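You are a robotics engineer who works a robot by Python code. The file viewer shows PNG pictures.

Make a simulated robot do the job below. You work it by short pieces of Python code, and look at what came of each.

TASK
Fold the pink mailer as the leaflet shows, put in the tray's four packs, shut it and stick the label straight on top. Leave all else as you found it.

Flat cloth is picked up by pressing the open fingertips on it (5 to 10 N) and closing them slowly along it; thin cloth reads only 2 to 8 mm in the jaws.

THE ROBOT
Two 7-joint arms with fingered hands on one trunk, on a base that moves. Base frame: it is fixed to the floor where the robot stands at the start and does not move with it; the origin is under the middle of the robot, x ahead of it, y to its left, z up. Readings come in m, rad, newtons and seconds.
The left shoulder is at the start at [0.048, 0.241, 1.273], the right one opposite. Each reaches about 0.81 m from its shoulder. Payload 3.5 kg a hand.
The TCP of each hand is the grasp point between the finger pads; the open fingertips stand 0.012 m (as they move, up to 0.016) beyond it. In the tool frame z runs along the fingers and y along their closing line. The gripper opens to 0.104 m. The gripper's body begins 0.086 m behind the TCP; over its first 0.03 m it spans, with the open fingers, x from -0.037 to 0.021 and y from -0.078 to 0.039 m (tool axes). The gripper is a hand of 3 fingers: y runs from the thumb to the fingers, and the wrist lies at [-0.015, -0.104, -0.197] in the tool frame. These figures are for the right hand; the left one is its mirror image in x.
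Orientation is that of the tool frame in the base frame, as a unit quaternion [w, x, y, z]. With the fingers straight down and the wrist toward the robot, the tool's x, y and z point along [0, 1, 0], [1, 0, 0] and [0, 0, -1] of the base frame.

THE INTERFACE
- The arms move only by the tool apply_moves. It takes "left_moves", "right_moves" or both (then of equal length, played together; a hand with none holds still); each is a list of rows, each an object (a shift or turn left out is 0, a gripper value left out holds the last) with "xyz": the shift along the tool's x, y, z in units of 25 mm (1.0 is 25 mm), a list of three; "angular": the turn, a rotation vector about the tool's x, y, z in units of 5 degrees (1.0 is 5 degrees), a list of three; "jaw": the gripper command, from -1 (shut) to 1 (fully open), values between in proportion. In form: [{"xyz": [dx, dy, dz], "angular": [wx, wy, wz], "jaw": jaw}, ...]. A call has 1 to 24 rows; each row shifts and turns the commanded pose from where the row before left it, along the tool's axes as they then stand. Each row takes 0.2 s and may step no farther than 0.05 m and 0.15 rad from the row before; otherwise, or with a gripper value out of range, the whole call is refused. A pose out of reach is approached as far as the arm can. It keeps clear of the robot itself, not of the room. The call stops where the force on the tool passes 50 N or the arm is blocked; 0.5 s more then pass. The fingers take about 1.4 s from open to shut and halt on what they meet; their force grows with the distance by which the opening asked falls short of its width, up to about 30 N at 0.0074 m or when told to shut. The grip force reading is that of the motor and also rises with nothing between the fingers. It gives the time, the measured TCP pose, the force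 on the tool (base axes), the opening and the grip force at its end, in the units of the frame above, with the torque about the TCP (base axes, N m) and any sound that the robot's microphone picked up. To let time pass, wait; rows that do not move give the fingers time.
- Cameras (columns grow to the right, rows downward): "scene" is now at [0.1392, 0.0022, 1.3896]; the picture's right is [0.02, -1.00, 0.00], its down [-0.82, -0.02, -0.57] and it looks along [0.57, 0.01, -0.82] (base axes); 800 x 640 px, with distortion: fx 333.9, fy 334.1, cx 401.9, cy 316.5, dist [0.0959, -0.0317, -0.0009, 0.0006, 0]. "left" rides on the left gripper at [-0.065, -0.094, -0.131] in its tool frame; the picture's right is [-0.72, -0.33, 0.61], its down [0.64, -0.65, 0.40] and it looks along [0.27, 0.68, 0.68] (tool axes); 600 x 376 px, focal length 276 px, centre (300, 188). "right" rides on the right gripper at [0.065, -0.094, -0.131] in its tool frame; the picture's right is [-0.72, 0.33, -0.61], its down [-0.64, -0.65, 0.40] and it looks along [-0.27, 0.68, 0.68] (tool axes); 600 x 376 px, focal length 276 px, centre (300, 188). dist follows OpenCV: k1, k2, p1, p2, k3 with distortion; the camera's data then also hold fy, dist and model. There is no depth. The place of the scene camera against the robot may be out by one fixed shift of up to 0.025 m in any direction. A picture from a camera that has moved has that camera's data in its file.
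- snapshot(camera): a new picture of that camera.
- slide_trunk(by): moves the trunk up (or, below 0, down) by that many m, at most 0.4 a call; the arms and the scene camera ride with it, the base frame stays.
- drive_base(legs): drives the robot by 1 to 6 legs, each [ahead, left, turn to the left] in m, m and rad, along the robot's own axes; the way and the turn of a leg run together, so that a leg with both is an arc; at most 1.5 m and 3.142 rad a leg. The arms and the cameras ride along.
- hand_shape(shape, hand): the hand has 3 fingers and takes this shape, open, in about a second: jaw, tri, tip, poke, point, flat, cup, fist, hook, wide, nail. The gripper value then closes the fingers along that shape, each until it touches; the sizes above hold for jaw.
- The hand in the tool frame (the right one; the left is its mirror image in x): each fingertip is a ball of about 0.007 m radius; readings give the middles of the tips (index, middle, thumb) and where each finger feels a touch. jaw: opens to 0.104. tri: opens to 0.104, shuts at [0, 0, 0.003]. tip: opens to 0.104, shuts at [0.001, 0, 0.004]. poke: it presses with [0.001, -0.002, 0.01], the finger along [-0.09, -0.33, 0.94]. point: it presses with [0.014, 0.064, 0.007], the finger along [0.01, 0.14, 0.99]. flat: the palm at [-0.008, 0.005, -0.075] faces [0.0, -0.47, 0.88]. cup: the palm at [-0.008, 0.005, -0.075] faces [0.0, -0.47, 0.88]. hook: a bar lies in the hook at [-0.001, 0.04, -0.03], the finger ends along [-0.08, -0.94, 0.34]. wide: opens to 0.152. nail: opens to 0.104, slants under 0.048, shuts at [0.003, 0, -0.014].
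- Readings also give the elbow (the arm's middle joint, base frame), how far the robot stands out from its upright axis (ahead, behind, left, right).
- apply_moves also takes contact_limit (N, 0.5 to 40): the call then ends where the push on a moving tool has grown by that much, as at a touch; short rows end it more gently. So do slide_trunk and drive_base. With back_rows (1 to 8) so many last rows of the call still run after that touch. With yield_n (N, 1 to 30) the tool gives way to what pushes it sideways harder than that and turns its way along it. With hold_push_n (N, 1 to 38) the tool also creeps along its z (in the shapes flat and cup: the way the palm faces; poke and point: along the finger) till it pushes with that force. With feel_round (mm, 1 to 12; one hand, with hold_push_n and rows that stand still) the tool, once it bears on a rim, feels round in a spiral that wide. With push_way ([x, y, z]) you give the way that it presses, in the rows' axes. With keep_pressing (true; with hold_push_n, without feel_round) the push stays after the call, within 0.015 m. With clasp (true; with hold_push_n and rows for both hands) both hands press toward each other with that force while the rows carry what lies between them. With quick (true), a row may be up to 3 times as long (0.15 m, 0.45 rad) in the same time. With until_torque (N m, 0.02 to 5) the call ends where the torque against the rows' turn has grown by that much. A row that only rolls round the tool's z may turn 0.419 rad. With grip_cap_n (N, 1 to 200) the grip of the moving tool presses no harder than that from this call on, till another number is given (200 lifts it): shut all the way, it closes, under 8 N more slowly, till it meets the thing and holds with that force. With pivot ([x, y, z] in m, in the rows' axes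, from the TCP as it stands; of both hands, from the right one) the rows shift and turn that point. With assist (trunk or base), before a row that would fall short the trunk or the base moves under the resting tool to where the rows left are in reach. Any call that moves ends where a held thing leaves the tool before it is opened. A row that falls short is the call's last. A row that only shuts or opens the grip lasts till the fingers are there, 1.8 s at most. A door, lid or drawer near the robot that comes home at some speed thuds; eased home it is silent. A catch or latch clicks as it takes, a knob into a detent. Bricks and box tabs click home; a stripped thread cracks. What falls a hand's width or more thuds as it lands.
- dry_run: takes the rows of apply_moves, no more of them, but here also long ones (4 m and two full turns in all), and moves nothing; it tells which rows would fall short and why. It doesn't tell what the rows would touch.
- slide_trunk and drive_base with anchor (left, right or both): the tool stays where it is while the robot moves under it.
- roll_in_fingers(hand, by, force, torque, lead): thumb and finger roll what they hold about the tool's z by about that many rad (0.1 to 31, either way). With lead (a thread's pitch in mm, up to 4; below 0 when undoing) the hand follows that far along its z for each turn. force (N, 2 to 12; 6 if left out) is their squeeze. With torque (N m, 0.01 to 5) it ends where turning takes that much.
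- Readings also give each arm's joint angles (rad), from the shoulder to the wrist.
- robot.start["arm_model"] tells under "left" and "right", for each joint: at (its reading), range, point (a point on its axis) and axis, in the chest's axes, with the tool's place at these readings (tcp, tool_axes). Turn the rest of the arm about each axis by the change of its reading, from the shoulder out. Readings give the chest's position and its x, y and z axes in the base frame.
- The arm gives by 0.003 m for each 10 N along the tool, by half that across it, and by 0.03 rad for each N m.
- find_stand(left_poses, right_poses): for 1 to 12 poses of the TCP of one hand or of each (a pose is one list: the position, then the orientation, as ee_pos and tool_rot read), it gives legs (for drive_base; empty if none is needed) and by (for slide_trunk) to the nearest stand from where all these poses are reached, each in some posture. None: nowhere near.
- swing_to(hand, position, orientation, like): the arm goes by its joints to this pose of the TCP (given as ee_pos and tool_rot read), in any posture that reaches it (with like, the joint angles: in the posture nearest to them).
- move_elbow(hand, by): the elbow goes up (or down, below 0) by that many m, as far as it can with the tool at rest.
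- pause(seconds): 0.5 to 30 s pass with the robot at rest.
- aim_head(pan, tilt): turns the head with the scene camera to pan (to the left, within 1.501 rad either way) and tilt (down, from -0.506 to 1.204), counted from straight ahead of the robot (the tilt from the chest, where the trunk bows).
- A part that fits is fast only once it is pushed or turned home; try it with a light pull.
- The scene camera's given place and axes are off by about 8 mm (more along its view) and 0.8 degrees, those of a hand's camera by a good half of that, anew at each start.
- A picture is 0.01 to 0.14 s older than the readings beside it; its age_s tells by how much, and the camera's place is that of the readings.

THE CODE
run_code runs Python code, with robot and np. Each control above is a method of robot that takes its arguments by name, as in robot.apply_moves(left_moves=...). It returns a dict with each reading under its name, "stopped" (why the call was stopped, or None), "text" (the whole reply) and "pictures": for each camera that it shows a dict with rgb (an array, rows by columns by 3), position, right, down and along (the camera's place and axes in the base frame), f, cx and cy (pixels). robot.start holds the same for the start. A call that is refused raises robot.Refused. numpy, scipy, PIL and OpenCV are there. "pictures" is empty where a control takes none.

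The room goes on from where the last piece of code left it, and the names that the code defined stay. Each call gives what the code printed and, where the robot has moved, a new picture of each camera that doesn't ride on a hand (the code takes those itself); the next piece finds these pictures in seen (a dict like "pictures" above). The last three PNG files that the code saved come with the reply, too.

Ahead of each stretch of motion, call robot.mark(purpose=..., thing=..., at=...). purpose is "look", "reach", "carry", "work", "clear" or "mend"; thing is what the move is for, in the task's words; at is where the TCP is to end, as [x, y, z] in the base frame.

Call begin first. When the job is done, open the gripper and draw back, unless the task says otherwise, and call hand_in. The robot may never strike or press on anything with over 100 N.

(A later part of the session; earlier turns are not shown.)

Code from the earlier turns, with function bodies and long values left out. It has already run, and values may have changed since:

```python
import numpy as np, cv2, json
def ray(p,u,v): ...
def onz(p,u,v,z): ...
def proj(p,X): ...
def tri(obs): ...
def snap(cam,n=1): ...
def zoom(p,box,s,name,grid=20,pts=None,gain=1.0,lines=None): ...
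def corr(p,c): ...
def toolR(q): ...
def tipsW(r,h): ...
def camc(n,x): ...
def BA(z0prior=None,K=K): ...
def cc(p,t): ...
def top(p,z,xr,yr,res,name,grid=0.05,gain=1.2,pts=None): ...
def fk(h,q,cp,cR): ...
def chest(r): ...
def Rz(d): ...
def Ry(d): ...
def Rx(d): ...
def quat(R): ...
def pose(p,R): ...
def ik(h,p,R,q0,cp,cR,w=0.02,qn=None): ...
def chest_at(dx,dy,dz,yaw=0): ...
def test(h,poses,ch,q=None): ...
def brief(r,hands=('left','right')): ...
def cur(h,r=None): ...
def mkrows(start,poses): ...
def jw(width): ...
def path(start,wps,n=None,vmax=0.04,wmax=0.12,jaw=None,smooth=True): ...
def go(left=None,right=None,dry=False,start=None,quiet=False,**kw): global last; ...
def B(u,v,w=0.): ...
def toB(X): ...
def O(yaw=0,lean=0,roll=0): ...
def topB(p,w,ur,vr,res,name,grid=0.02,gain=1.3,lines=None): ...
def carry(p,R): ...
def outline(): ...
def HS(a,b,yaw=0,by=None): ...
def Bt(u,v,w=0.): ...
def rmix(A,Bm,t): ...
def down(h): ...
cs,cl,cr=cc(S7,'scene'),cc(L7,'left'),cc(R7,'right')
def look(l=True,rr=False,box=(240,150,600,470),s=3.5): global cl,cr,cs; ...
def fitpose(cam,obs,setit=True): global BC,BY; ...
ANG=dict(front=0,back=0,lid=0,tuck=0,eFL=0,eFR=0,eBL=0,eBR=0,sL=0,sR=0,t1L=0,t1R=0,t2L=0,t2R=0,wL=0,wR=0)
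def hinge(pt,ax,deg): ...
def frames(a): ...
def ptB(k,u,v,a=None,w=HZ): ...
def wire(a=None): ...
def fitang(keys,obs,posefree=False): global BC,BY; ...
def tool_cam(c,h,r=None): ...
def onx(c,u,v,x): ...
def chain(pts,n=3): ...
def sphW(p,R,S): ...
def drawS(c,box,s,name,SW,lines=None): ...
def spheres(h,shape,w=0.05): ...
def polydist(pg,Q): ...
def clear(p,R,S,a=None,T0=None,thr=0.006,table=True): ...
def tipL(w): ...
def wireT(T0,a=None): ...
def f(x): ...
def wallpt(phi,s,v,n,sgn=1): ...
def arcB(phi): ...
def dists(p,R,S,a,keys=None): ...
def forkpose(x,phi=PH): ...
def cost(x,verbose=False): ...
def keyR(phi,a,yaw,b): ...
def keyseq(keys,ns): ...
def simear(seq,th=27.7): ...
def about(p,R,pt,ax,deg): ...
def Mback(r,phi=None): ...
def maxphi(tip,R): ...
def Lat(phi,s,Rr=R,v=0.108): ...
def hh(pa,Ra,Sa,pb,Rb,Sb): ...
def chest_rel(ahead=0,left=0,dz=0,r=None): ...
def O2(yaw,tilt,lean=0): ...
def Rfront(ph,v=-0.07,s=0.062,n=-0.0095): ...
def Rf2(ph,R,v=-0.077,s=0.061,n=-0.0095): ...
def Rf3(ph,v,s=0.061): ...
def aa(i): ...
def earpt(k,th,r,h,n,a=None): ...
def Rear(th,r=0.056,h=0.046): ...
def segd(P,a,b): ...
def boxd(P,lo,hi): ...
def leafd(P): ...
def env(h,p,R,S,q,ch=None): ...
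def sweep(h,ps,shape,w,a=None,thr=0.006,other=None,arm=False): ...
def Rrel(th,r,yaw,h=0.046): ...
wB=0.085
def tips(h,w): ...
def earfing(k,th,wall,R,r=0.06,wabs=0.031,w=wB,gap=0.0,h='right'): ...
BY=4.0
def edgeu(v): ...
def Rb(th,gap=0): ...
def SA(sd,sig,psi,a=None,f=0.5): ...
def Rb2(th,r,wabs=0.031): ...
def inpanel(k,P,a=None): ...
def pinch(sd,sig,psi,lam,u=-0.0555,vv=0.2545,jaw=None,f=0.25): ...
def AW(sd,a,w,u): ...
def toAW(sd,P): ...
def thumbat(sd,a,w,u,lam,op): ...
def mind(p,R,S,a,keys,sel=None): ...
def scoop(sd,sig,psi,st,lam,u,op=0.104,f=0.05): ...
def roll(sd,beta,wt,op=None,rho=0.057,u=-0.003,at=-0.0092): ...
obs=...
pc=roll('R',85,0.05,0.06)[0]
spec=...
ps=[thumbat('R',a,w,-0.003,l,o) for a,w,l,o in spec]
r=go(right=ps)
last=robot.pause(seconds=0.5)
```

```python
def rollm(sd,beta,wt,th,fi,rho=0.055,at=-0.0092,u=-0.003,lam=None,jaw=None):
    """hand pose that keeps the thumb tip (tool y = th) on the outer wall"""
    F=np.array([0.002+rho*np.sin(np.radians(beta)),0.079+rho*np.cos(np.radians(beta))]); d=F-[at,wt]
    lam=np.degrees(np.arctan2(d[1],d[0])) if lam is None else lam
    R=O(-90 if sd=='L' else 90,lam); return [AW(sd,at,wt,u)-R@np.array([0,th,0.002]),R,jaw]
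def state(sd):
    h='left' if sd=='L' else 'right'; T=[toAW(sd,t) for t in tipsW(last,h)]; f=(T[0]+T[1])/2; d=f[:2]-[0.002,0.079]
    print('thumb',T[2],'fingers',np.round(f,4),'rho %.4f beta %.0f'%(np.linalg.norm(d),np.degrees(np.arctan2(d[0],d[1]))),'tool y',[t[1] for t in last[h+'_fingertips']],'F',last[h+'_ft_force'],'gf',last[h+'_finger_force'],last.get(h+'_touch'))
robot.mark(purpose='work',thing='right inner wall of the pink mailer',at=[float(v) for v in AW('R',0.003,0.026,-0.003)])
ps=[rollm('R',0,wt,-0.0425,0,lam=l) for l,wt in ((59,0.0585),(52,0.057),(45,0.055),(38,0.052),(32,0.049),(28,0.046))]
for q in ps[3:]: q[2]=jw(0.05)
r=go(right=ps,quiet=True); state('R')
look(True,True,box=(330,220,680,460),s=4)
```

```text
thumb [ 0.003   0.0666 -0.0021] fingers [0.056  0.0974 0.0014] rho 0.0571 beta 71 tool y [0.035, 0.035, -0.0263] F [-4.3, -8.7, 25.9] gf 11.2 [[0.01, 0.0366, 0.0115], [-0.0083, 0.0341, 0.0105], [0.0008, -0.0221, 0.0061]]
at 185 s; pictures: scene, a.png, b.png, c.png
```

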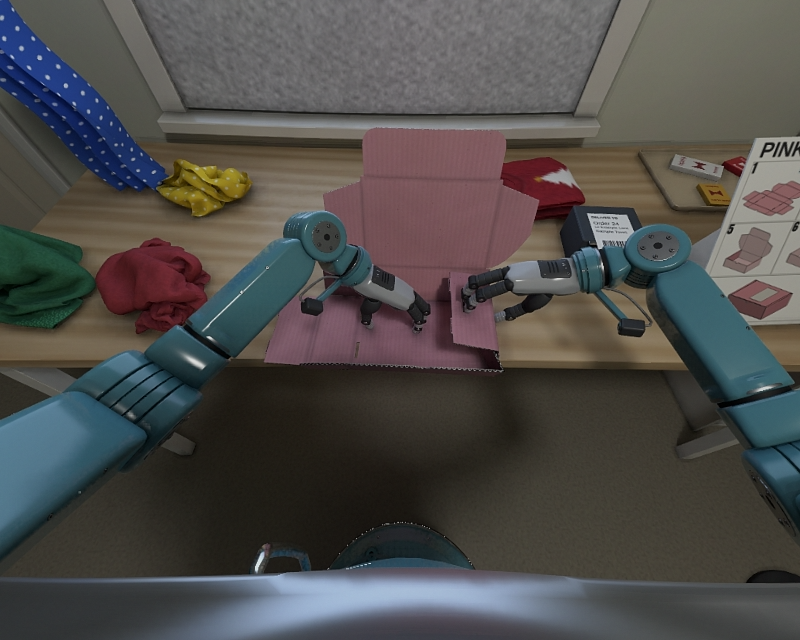

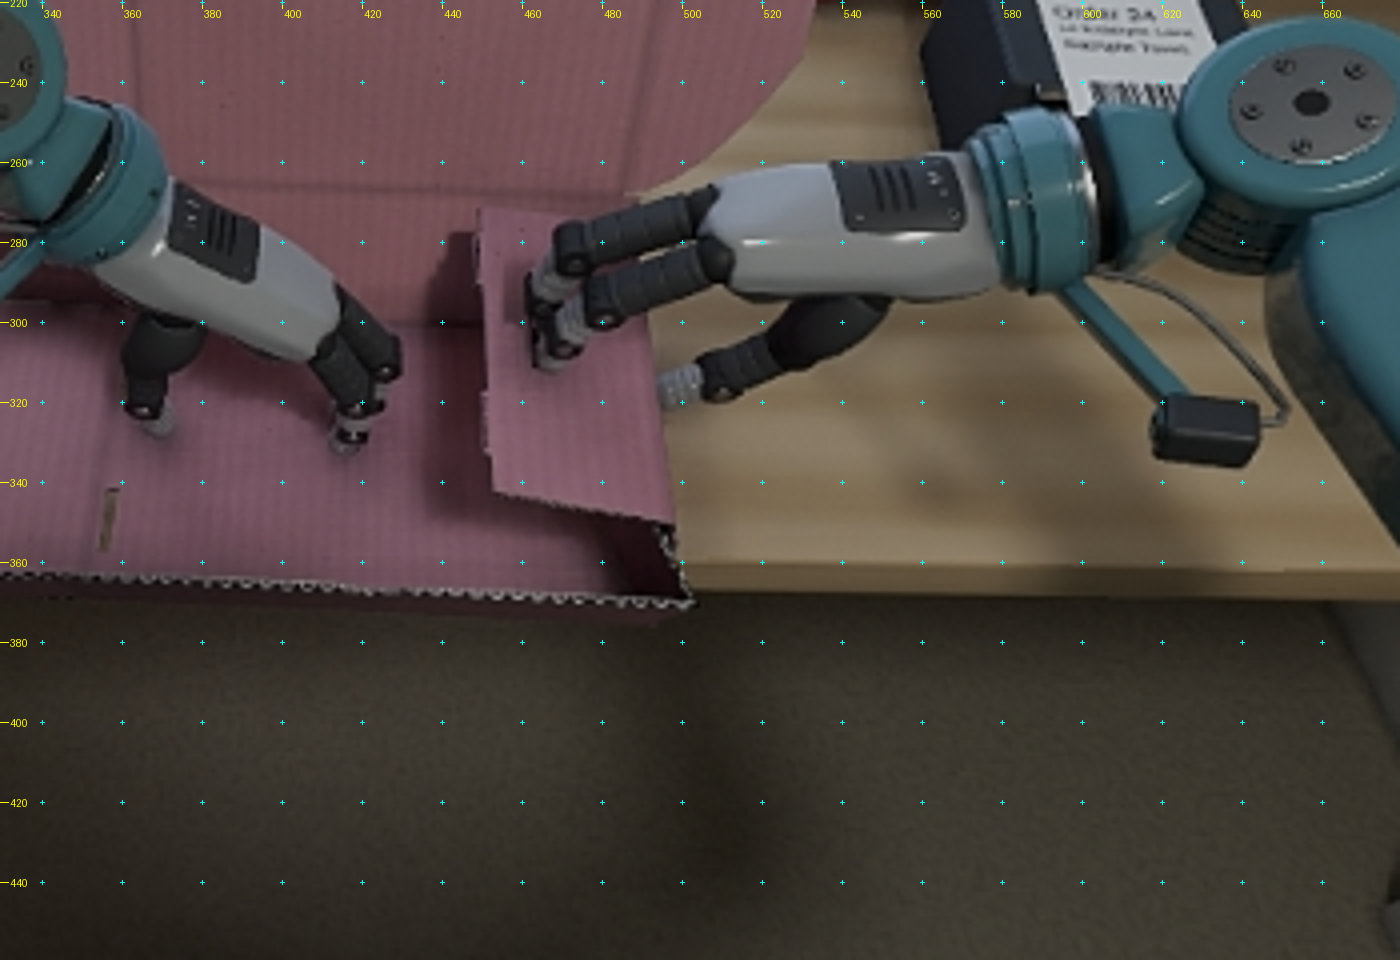

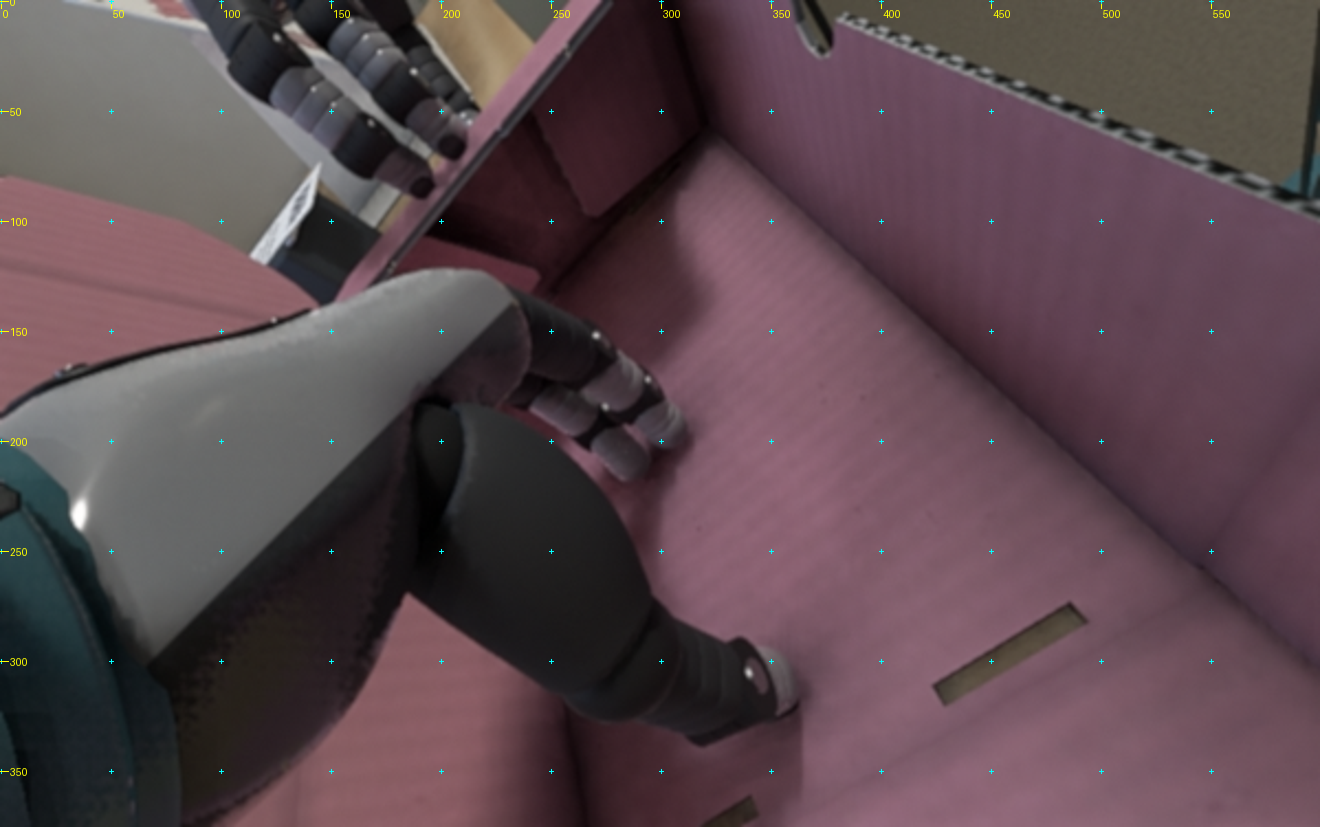

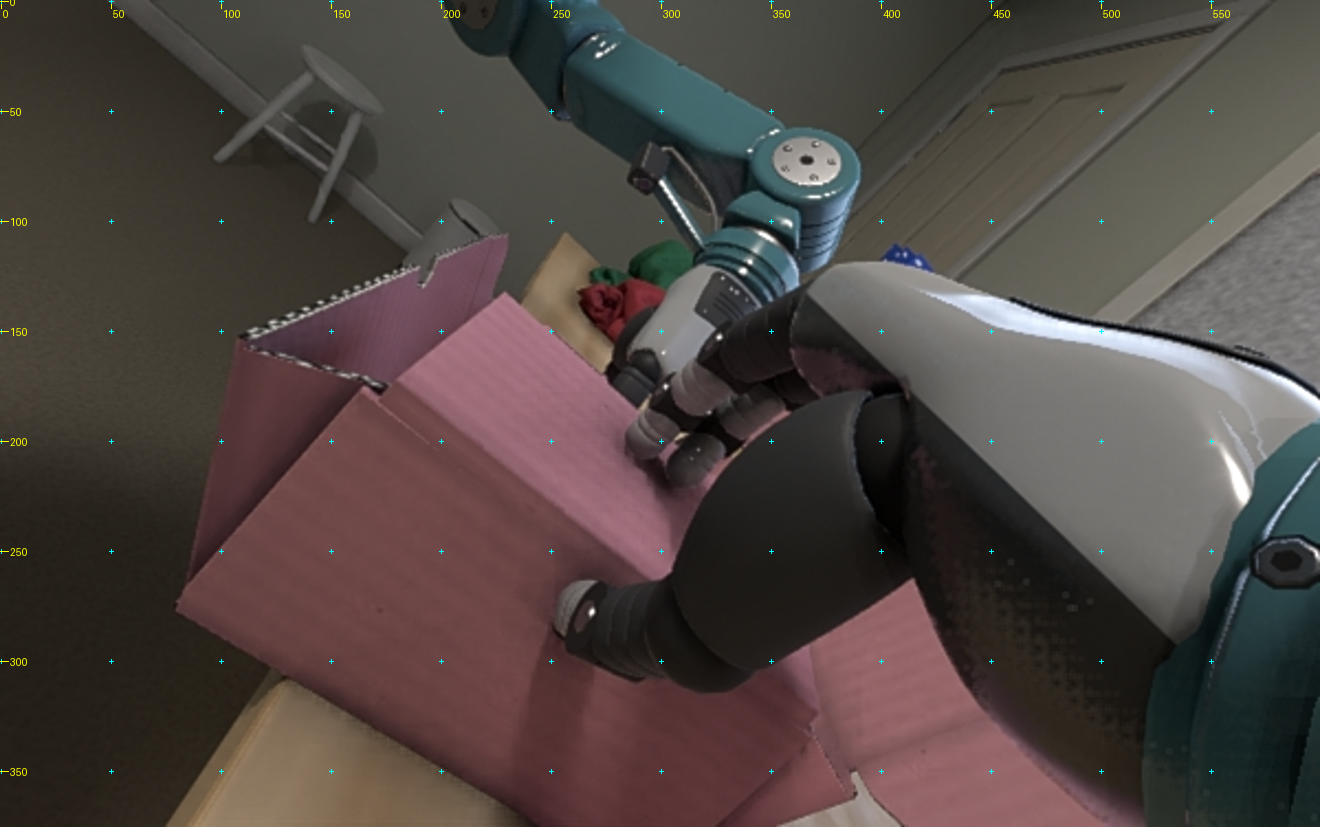

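```python
ANG.update(sR=98,t1R=5,t2R=65,front=76,eFR=100,eBR=100)
obs=[(cs,'floor',-0.042,0.1167,(356.7,349)),(cl,'floor',-0.042,0.1167,(459.5,297)),
(cs,'t2R',0.0737,-0.273,(449.5,271.5)),(cs,'t2R',-0.0742,-0.273,(453,342.3)),(cr,'t2R',-0.0742,-0.273,(229,132.5)),(cr,'t2R',-0.077,-0.2025,(179,172)),(cs,'t2R',-0.077,-0.2025,(498,351)),(cr,'sR',-0.08,-0.1955,(164.5,175)),(cr,'sR',-0.08,-0.123,(80,274))]
fitang(['sR','t2R'],obs,posefree=True)
fitang(['front','eFR'],[(cl,'eFR',-0.082,-0.194,(269,98)),(cr,'front',-0.1525,-0.1193,(108,152)),(cs,'front',-0.1525,-0.1193,(502,370)),(cl,'front',-0.1415,0,(375,25))])
fitang(['back','eBR'],[(cl,'eBR',0.082,-0.194,(246,125)),(cs,'back',0.1505,-0.114,(486,267.5)),(cr,'back',0.1505,-0.114,(388,351))])
for k,pts in (('eFR',[(-0.147,-0.17),(-0.136,-0.194)]),('eBR',[(0.145,-0.17),(0.134,-0.194)])):
    for u,v in pts: P=B(*ptB(k,u,v)); print(k,toAW('R',P),'vs inner wall',inpanel('t2R',P))
zoom(cl,(100,0,400,190),4.4,'b.png',lines=wire(),grid=50,gain=1.8); zoom(cr,(0,0,600,376),2.2,'c.png',lines=wire(),grid=50)
print(last['chest position'])
```

```text
{'sR': np.float64(99.7), 't2R': np.float64(63.3)} (array([ 0.4987, -0.0573,  0.78  ]), np.float64(-0.8748846579780538)) res [ 0.7  0.3  0.4  1.3  0.2 -1.1 -0.8  0.9 -0.3 -0.3 -0.6 -0.2 -1.4  1.3  0.1  2.9 -1.3  0.2]
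{'front': np.float64(69.9), 'eFR': np.float64(114.4)}  res [ 0.1 -0.3  3.   1.5  2.2  1.6  1.1 -6.3]
{'back': np.float64(70.3), 'eBR': np.float64(116.6)}  res [ 0.5 -0.   1.7  2.4 -6.4  4.8]
eFR [ 0.0246  0.082  -0.0588] vs inner wall [-0.0588 -0.2133  0.0025]
eFR [ 0.0345  0.0792 -0.0345] vs inner wall [-0.0345 -0.2224  0.0073]
eBR [0.0264 0.0797 0.0584] vs inner wall [ 0.0584 -0.2146  0.0051]
eBR [0.0371 0.0766 0.0345] vs inner wall [ 0.0345 -0.2244  0.0104]
[0.0634, -0.04, 1.1851]
at 185 s; pictures: b.png, c.png
```

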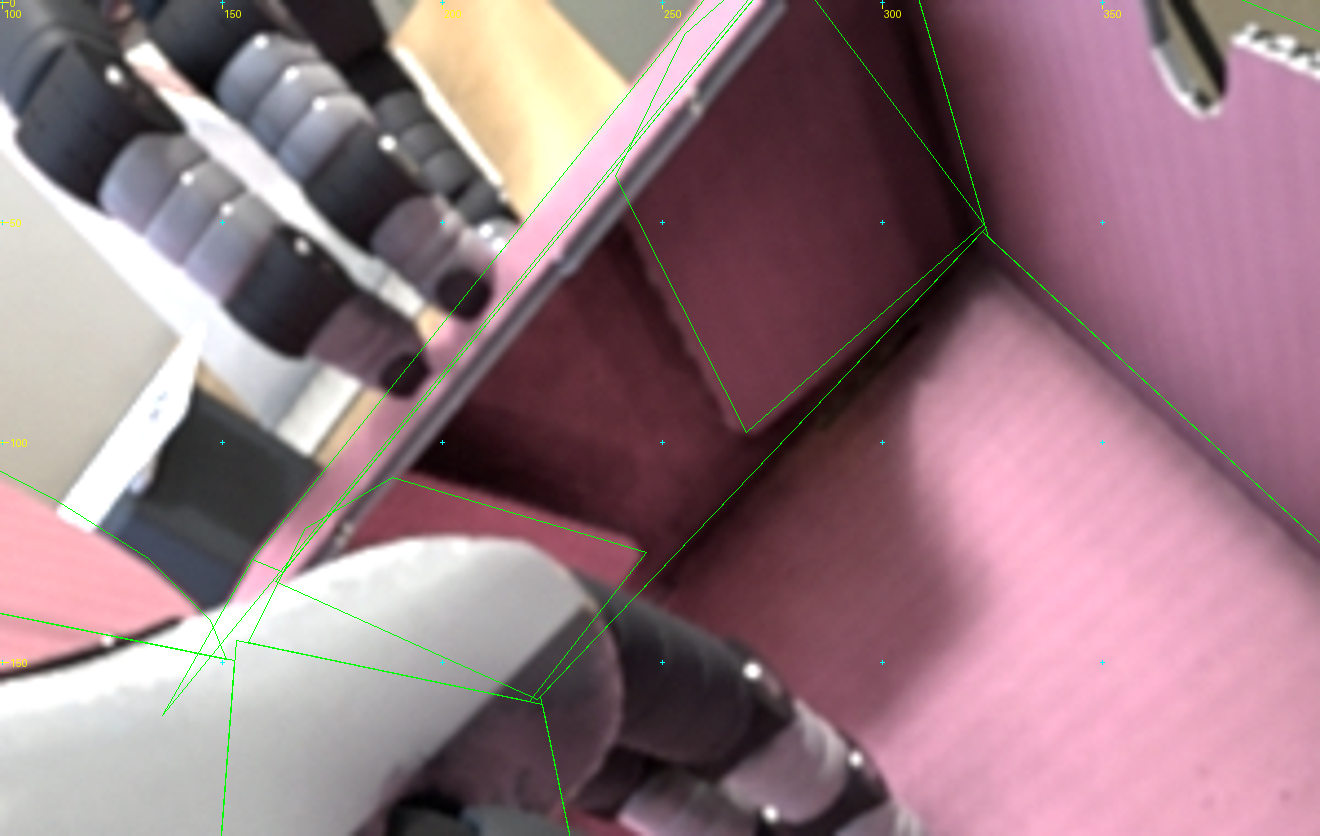

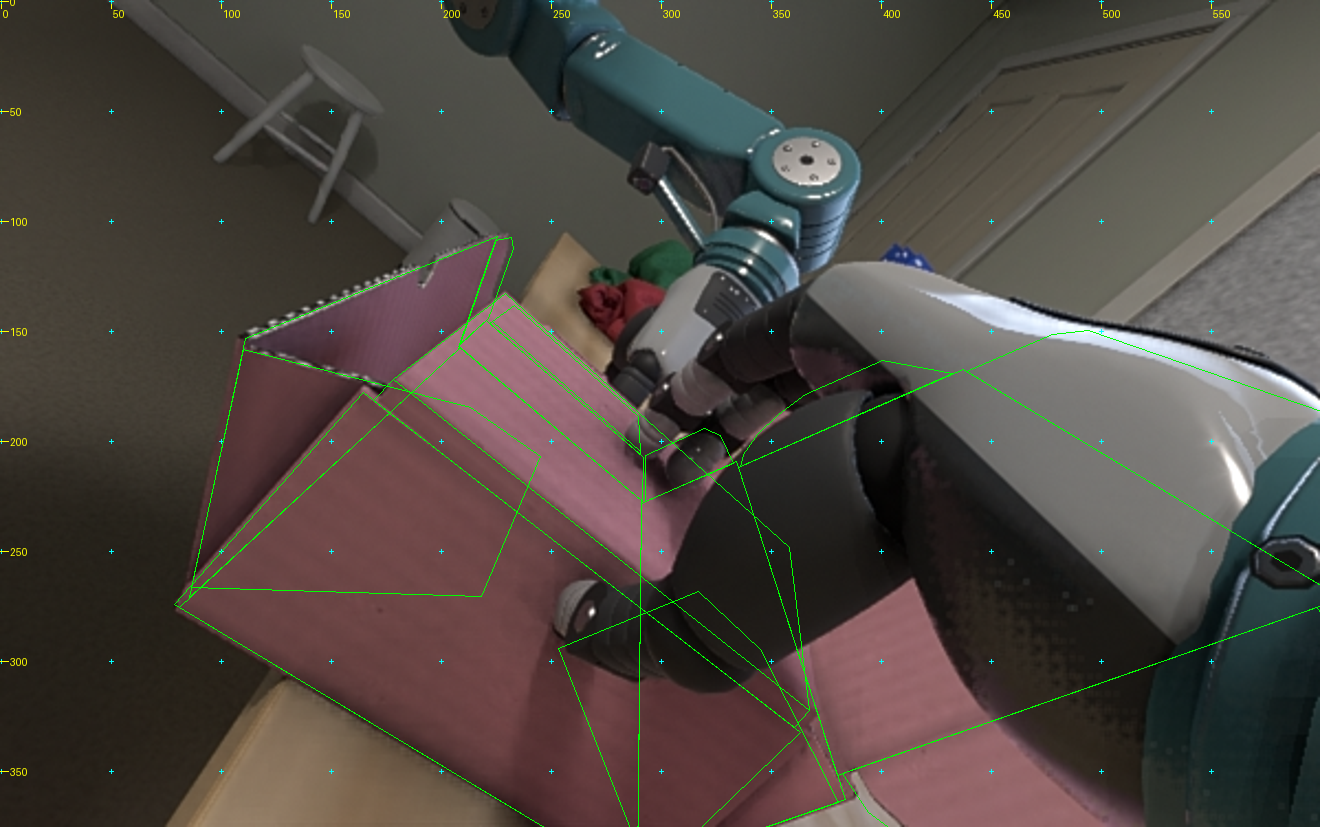

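```python
ANG.update(front=70,back=70,eFL=0,eBL=0)
pR_,RR_=cur('right'); SR_=spheres('right','jaw',0.047)
def Lb(th,gap=0,r=0.06,wabs=0.04):
    return earfing('eBL',th,70,O(-np.interp(th,[10,135],[60,88]),7),gap=gap+np.interp(th,[0,40,80],[0.009,0.006,0]),r=r,wabs=wabs,h='left')
ths=[0,14,30,46,62,78,94,110,123,132,136]
fold=[Lb(t)[0] for t in ths]
pa=Lb(0,0.007)[0]
pl,Rl=cur('left')
app=path((pl,Rl),[(pl+[0,0.004,0.018],Rl),(B(0.012,0.13,0.06),rmix(Rl,pa[1],0.3)),(B(0.055,0.222,0.088),rmix(Rl,pa[1],0.8)),(pa[0]+Rz(BY)@[-0.003,0.008,0.04],pa[1]),(pa[0]+[0,0,0.004],pa[1])],vmax=0.03,jaw=jw(wB))
app[0][2]=None
sweep('left',app,'jaw',0.07,thr=0.012,arm=True)
sweep('left',fold,'jaw',wB,a=lambda i:Lb(ths[i])[1],thr=0.01,other=(pR_,RR_,SR_),arm=True)
def HSL(t,roll=0,yaw=0): 
    z=np.array([0,-np.cos(np.radians(t)),-np.sin(np.radians(t))]); y=np.array([1.,0,0]); M=np.c_[np.cross(y,z),y,z]
    return Rz(BY+yaw)@M@Rz(roll)
test('left',[('E3 %d'%t,B(0,0.13,0.09),HSL(t)) for t in (40,30,20,10)],chest(last),q=last['left_joint angles'])
```

```text
0 [0.007 0.06  0.028]   |  q4 1.36 q6 -1.40
1 [0.008 0.082 0.041]   |  q4 1.43 q6 -1.41
2 [0.01  0.108 0.051]   |  q4 1.49 q6 -1.42
3 [0.014 0.134 0.061]   |  q4 1.53 q6 -1.42
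4 [0.025 0.158 0.069]   |  q4 1.52 q6 -1.42
5 [0.036 0.182 0.076]   |  q4 1.50 q6 -1.41
6 [0.048 0.207 0.083]   |  q4 1.48 q6 -1.40
7 [0.064 0.225 0.084]   |  q4 1.41 q6 -1.37
8 [0.089 0.232 0.074]   |  q4 1.28 q6 -1.32
9 [0.095 0.228 0.05 ] eBL:i2_[7]  |  q4 1.20 q6 -1.26
10 [0.096 0.225 0.036] eBL:i4_[5]  |  q4 1.17 q6 -1.24
0 [0.09  0.225 0.035] eBL:i4_[-1] | m0-i5 259 |  q4 1.21 q6 -1.23
1 [0.074 0.228 0.035] eBL:i4_[-3] | m0-i4 255 |  q4 1.29 q6 -1.24
2 [0.057 0.226 0.036] eBL:i5_[-3] | m0-i3 248 |  q4 1.34 q6 -1.28
3 [0.043 0.219 0.037] eBL:i5_[-3] | m0-i3 236 |  q4 1.39 q6 -1.31
4 [0.031 0.206 0.038] eBL:i5_[-2] | m0-i3 220 |  q4 1.43 q6 -1.33
5 [0.025 0.19  0.038] eBL:i3_[-2] | m0-i3 203 |  q4 1.43 q6 -1.35
6 [0.024 0.173 0.038] eBL:i3_[-0] | m0-i3 186 |  q4 1.40 q6 -1.37
7 [0.028 0.16  0.038] eBL:m0_[-0] | m0-i3 172 |  q4 1.35 q6 -1.40
8 [0.032 0.15  0.039] eBL:m0_[0] | m0-i3 163 |  q4 1.29 q6 -1.42
9 [0.036 0.143 0.04 ] eBL:m0_[0] | m0-i3 156 |  q4 1.23 q6 -1.44
10 [0.038 0.139 0.041] eBL:m0_[0] | m0-i3 153 |  q4 1.21 q6 -1.44
E3 40      ep 0.000 er 0.00 [ 0.26 -0.03  0.1   1.92  0.75 -1.36  0.25] elbow [0.14 0.2  0.89] wrist [0.4  0.24 0.99]
E3 30      ep 0.000 er 0.00 [ 0.25 -0.06  0.18  1.83  0.93 -1.32  0.19] elbow [0.14 0.19 0.89] wrist [0.4  0.25 0.96]
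E3 20      ep 0.000 er 0.00 [ 0.25 -0.09  0.25  1.73  1.09 -1.31  0.12] elbow [0.13 0.18 0.89] wrist [0.4  0.26 0.92]
E3 10      ep 0.000 er 0.00 [ 0.25 -0.12  0.32  1.61  1.25 -1.31  0.05] elbow [0.14 0.18 0.89] wrist [0.4  0.27 0.89]
at 185 s; pictures: none, as the robot has not moved
```

```python
robot.mark(purpose='work',thing='back left ear of the pink mailer',at=[float(v) for v in fold[-1][0]])
ll=mkrows((pl+[0,0,-0.0065],Rl),app+fold+[fold[-1]]*2)
d=RR_.T@np.array([-0.0007,-0.002,0.0035])/0.025
rr=[{'xyz':[float(v/2) for v in d]}]*2+[{}]*(len(ll)-2)
last=robot.apply_moves(left_moves=ll,right_moves=rr); brief(last); state('R')
look(True,False,box=(230,200,580,420),s=4)
```

```text
t 186.6 stopped: stopped in row 6 (right hand): the held thing left the tool; the commanded pose is now the measured one
left [0.5122 0.0695 0.8374] [0.017, 0.997, 0.076, 0.006] F [0.0, -0.1, -0.1] M [-0.01, -0.01, 0.02] w 0.0842 gf 0.0 q [0.794, 0.37, -0.597, 1.534, 1.162, -1.428, -0.846]
right [ 0.4967 -0.1563  0.8653] [0.01, 0.006, 0.965, 0.261] F [-0.3, -0.9, 5.0] M [0.14, -0.04, 0.01] w 0.0496 gf 0.0 q [0.595, 0.536, -0.375, 1.506, 1.742, -1.33, -1.274]
  * right_touch [None, [-0.0065, 0.0319, 0.0118], None]
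  * left joints allow a turn about the tool's z of [2.269, -2.443]
  * right joints allow a turn about the tool's z of [2.618, -2.094]
  * stopped in row 6 (right hand) the held thing left the tool; the commanded pose is now the measured one
thumb [-0.0035  0.0664  0.001 ] fingers [0.0531 0.0972 0.002 ] rho 0.0542 beta 70 tool y [0.0302, 0.0322, -0.0332] F [-0.3, -0.9, 5.0] gf 0.0 [None, [-0.0065, 0.0319, 0.0118], None]
at 187 s; pictures: scene, a.png, b.png
```

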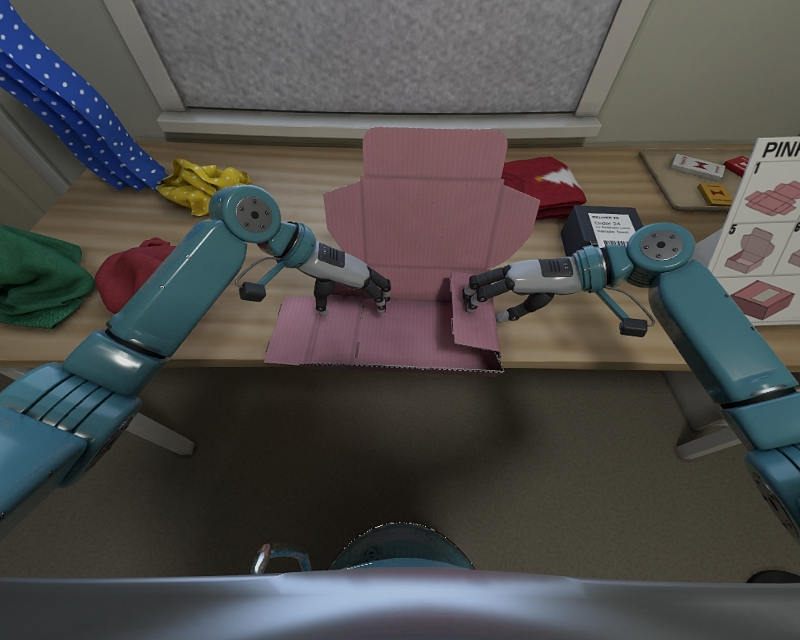

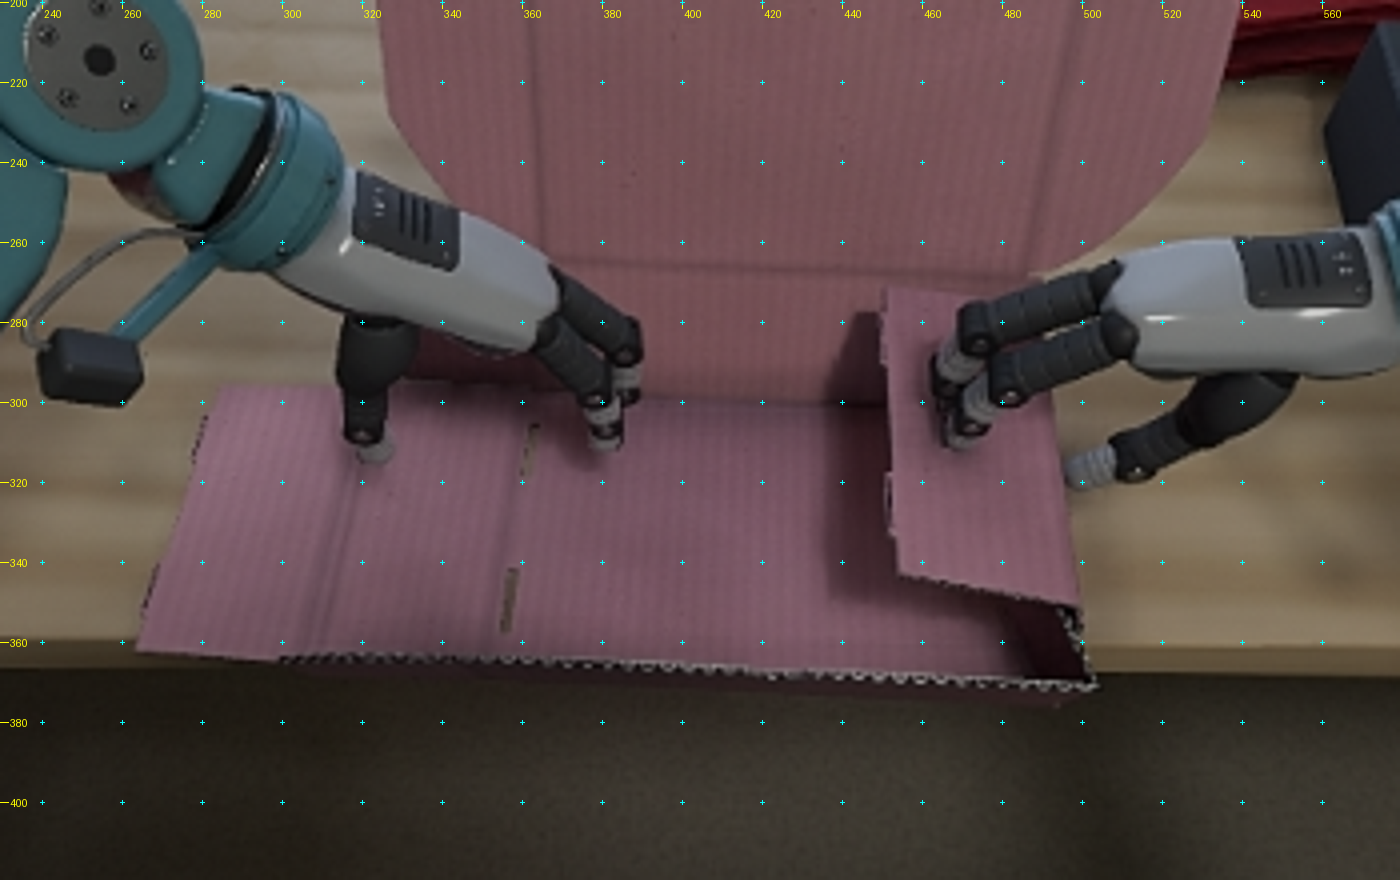

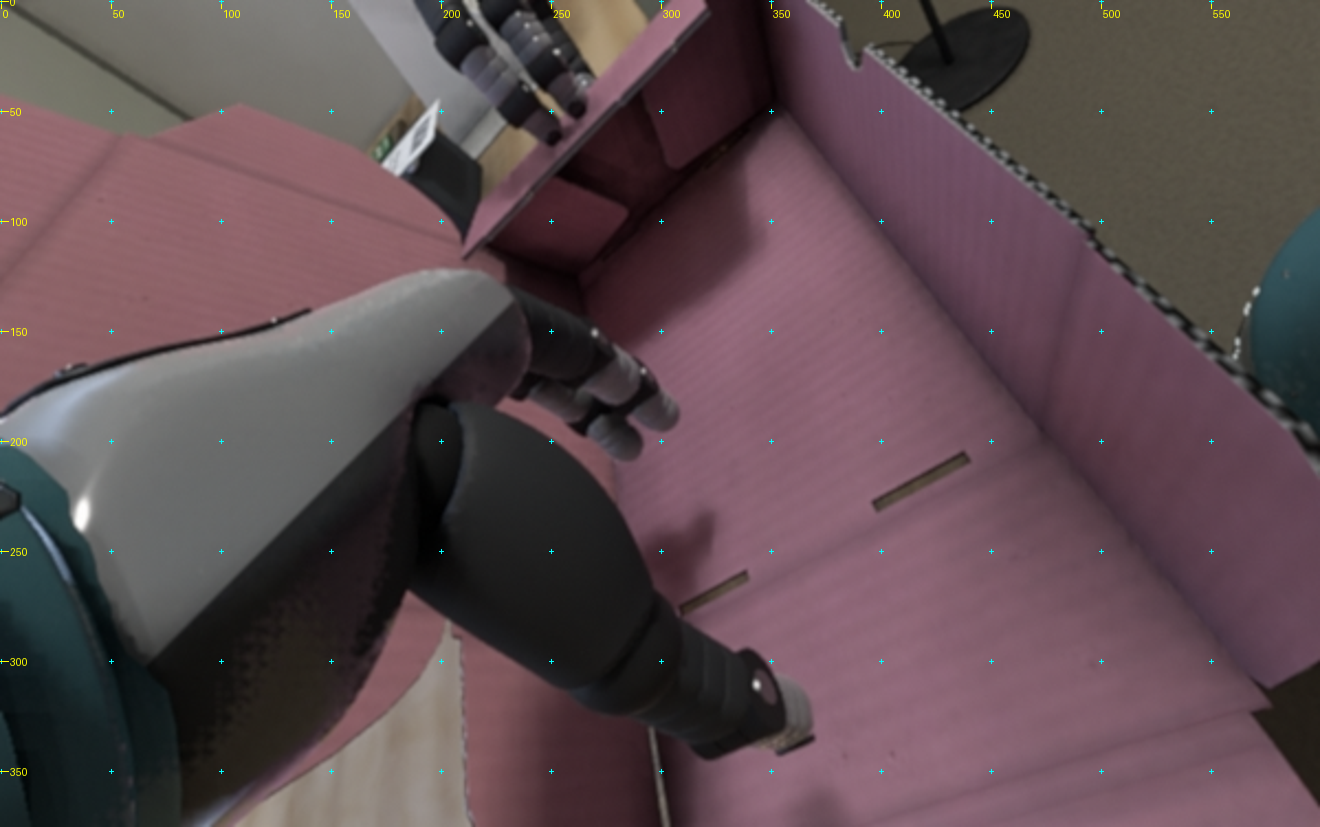

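```python
fitpose(cs,{'iwFL':(263.3,362.3),'iwBL':(284,296),'slotFL':(356.7,349.3),'slotBL':(362.2,312)},setit=False)
pl,Rl=cur('left'); pR_,RR_=cur('right')
app=path((pl,Rl),[(B(0.055,0.222,0.088),rmix(Rl,pa[1],0.75)),(pa[0]+Rz(BY)@[-0.003,0.008,0.04],pa[1]),(pa[0]+[0,0,0.004],pa[1])],vmax=0.03)
sweep('left',app,'jaw',wB,thr=0.012)
ll=mkrows((pl,Rl),app+fold+[fold[-1]]*4)
d=RR_.T@np.array([0,0,-0.0045])/0.025
rr=[{'xyz':[float(v/2) for v in d]}]*2+[{}]*(len(ll)-2)
last=robot.apply_moves(left_moves=ll,right_moves=rr); brief(last); state('R')
look(True,False,box=(230,200,580,420),s=4)
```

```text
pose [ 0.5003 -0.0546  0.0445] res [-0.9 -0.3  1.1 -0.5 -0.8 -0.   0.7  0.9]
0 [0.017 0.139 0.061]   
1 [0.028 0.162 0.069]   
2 [0.038 0.186 0.076]   
3 [0.049 0.209 0.084]   
4 [0.066 0.225 0.083]   
5 [0.09  0.232 0.074]   
6 [0.095 0.228 0.05 ] eBL:i2_[7]  
7 [0.096 0.225 0.036] eBL:i4_[5]  
t 191.3 stopped: None
left [0.5388 0.0815 0.82  ] [0.062, 0.998, 0.01, -0.002] F [-0.2, 0.5, -0.4] M [0.02, 0.02, -0.01] w 0.0862 gf 0.0 q [0.873, 0.319, -0.567, 1.222, 1.309, -1.447, -1.182]
right [ 0.4969 -0.1555  0.8633] [0.011, 0.005, 0.965, 0.262] F [-0.4, 1.5, 9.1] M [0.29, -0.1, 0.03] w 0.05 gf 0.0 q [0.595, 0.532, -0.375, 1.496, 1.745, -1.33, -1.286]
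  * left_mean force [-0.12, 0.53, 0.07]
  * left_touch [None, [0.0164, 0.0635, -0.0075], None]
  * right_mean force [-1.62, 0.94, 8.95]
  * right_touch [None, [-0.0069, 0.031, 0.0117], None]
  * left joints allow a turn about the tool's z of [0.873, -2.967]
  * right joints allow a turn about the tool's z of [2.618, -2.094]
thumb [-0.0026  0.0644  0.0012] fingers [0.055  0.0956 0.0024] rho 0.0555 beta 73 tool y [0.0324, 0.0322, -0.0332] F [-0.4, 1.5, 9.1] gf 0.0 [None, [-0.0069, 0.031, 0.0117], None]
at 191 s; pictures: scene, a.png, b.png
```

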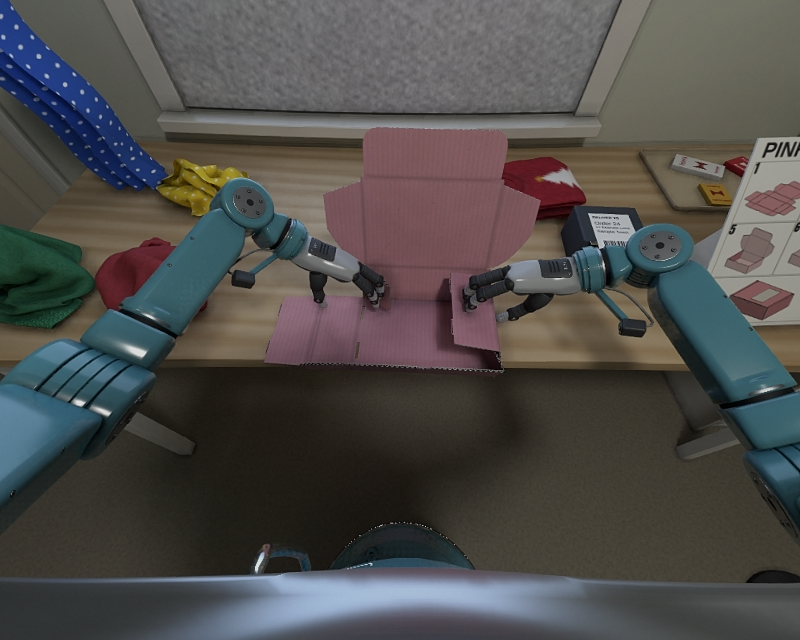

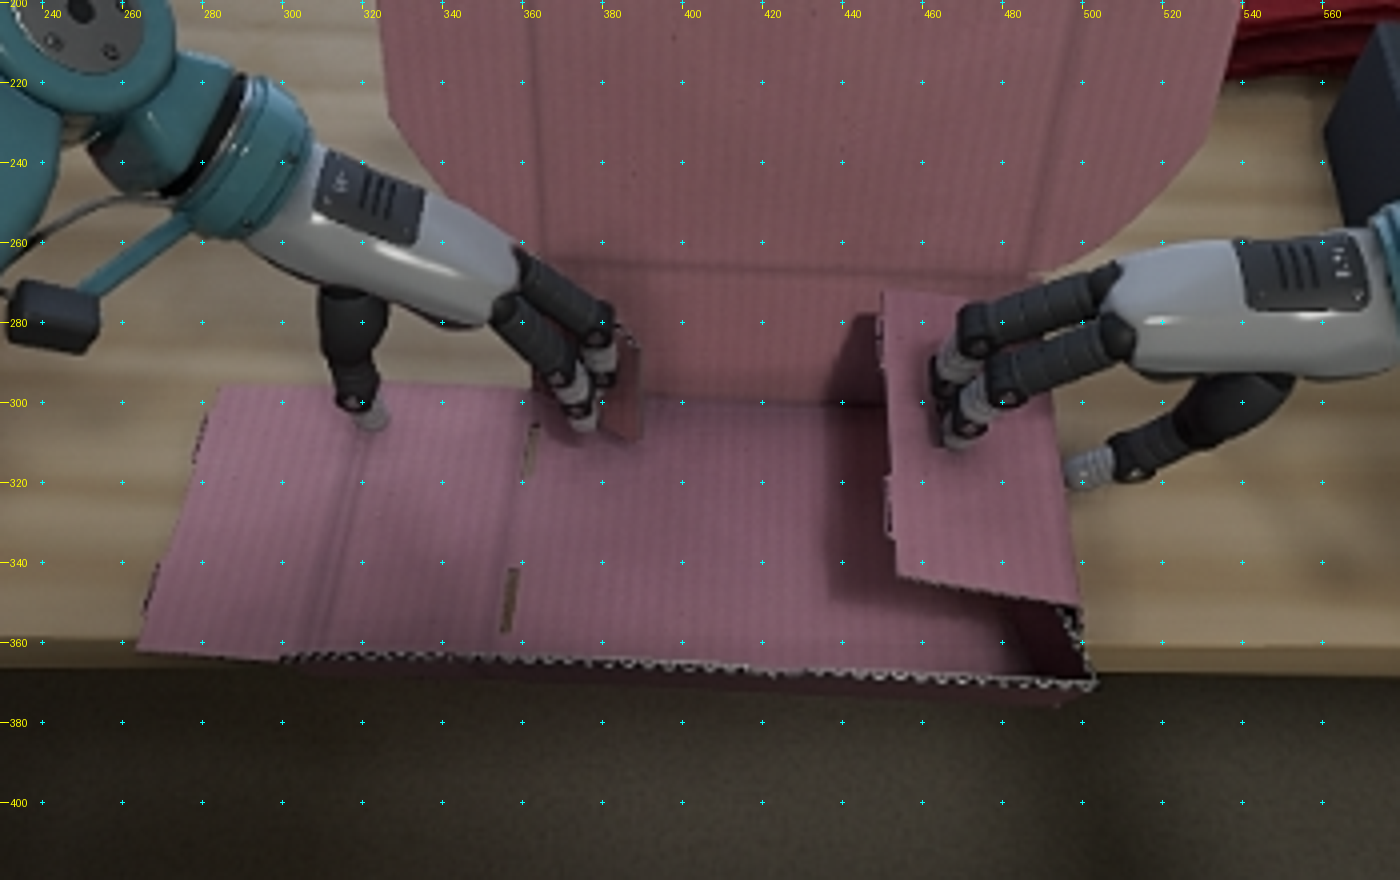

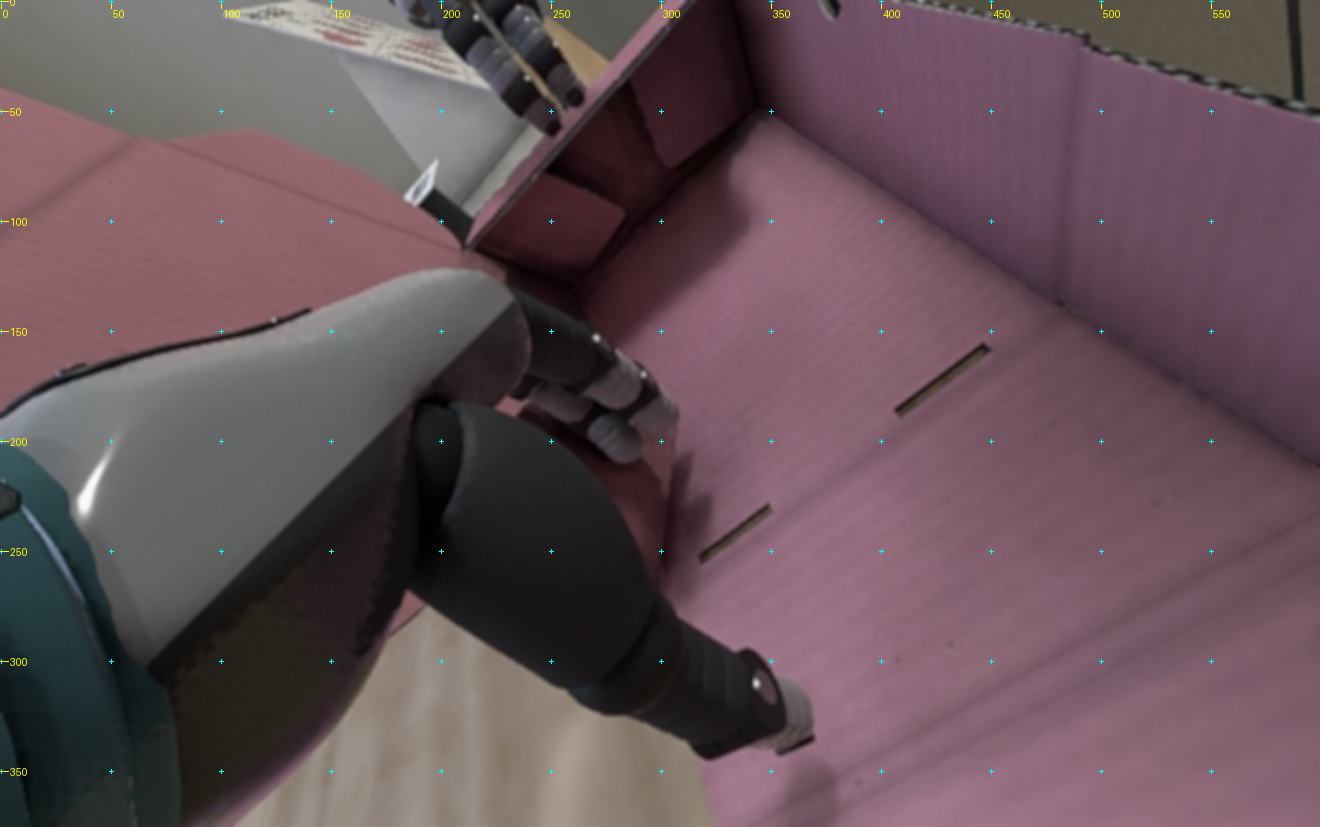

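```python
BC=np.array([0.4997,-0.056,0.78]); BY=-0.45; ANG['eBL']=73
def Lb2(th,r,wabs): return earfing('eBL',th,70,O(-88,8),r=r,wabs=wabs,h='left')
rel=[Lb2(128,0.06,0.04)[0],Lb2(110,0.062,0.041)[0],Lb2(90,0.066,0.043)[0],Lb2(72,0.074,0.047)[0]]
def Lf(th,gap=0,r=0.06,wabs=0.04):
    return earfing('eFL',th,70,O(-np.interp(th,[0,135],[84,92]),7),gap=gap+np.interp(th,[0,40,80],[0.011,0.007,0]),r=r,wabs=wabs,h='left')
ths=[0,14,30,46,62,78,94,110,123,132,136]
fold=[Lf(t)[0] for t in ths]; pa=Lf(0,0.005)[0]
app=path(rel[-1][:2],[(B(-0.03,0.245,0.062),pa[1]),(pa[0]+Rz(BY)@[0.015,0.022,0.034],pa[1]),(pa[0]+Rz(BY)@[-0.002,0.01,0.02],pa[1]),(pa[0],pa[1])],vmax=0.03,smooth=False)
sweep('left',rel+app,'jaw',wB,a=lambda i:dict(ANG,eBL=[128,110,90,73][i] if i<4 else 73),thr=0.012,arm=True)
sweep('left',fold,'jaw',wB,a=lambda i:Lf(ths[i])[1],thr=0.01,arm=True)
print(len(rel+app+fold))
```

```text
0 [0.035 0.146 0.039] eBL:m0_[-0]  |  q4 1.24 q6 -1.44
1 [0.03  0.16  0.039] eBL:m0_[0]  |  q4 1.26 q6 -1.46
2 [0.027 0.177 0.04 ] eBL:i3_[-1]  |  q4 1.28 q6 -1.47
3 [0.027 0.2   0.044] eBL:i2_[0]  |  q4 1.27 q6 -1.50
4 [0.004 0.218 0.051]   |  q4 1.42 q6 -1.50
5 [-0.018  0.236  0.058]   |  q4 1.55 q6 -1.50
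6 [-0.044  0.246  0.062]   |  q4 1.68 q6 -1.49
7 [-0.074  0.248  0.062]   |  q4 1.80 q6 -1.47
8 [-0.104  0.25   0.061] eFL:i0_[5]  |  q4 1.92 q6 -1.44
9 [-0.128  0.243  0.051] eFL:m1_[5]  |  q4 2.00 q6 -1.39
10 [-0.131  0.229  0.027] eFL:m5_[5]  |  q4 1.98 q6 -1.35
0 [-0.126  0.229  0.029] eFL:m5_[0]  |  q4 1.96 q6 -1.40
1 [-0.107  0.235  0.03 ] eFL:m5_[-1]  |  q4 1.88 q6 -1.43
2 [-0.083  0.236  0.032] eFL:m5_[-1]  |  q4 1.78 q6 -1.46
3 [-0.06   0.228  0.034] eFL:m3_[1]  |  q4 1.69 q6 -1.49
4 [-0.041  0.213  0.036] eFL:m3_[1]  |  q4 1.61 q6 -1.51
5 [-0.028  0.193  0.038] eFL:m1_[0]  |  q4 1.56 q6 -1.51
6 [-0.023  0.173  0.038] eFL:i3_[-0]  |  q4 1.54 q6 -1.51
7 [-0.023  0.156  0.038] eFL:i0_[-0]  |  q4 1.54 q6 -1.50
8 [-0.027  0.143  0.038] eFL:i0_[0]  |  q4 1.55 q6 -1.50
9 [-0.032  0.135  0.038] eFL:i0_[-0]  |  q4 1.57 q6 -1.50
10 [-0.034  0.131  0.038] eFL:i0_[-0]  |  q4 1.58 q6 -1.50
22
at 191 s; pictures: none, as the robot has not moved
```

```python
app[3][0]=app[3][0]+[0,0.004,0.002]; app[4][0]=app[4][0]+[0,0.006,0.004]; app[5][0]=app[5][0]+[-0.003,0.004,0.002]
robot.mark(purpose='work',thing='front left ear of the pink mailer',at=[float(v) for v in fold[-1][0]])
r=go(left=rel+app+fold+[fold[-1]]*2); state('R')
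look(True,False,box=(230,200,580,420),s=4)
```

```text
t 196.3 stopped: None
left [0.4669 0.0734 0.8194] [0.058, 0.998, -0.02, 0.001] F [0.7, 0.4, -0.2] M [0.01, 0.0, 0.01] w 0.0849 gf 0.0 q [0.688, 0.429, -0.571, 1.592, 1.309, -1.454, -1.052]
  * left_mean force [0.53, 0.45, 0.03]
  * left_touch [[-0.0107, 0.0549, 0.0101], None, None]
  * right_mean force [1.56, -1.95, 4.45]
  * right_touch [None, [-0.0078, 0.0306, 0.0112], None]
  * left joints allow a turn about the tool's z of [2.443, -2.269]
thumb [-0.0066  0.062  -0.0003] fingers [0.0506 0.0936 0.0008] rho 0.0508 beta 73 tool y [0.0324, 0.032, -0.0332] F [0.8, -2.1, 4.7] gf 0.0 [None, [-0.0078, 0.0306, 0.0112], None]
at 196 s; pictures: scene, a.png, b.png
```

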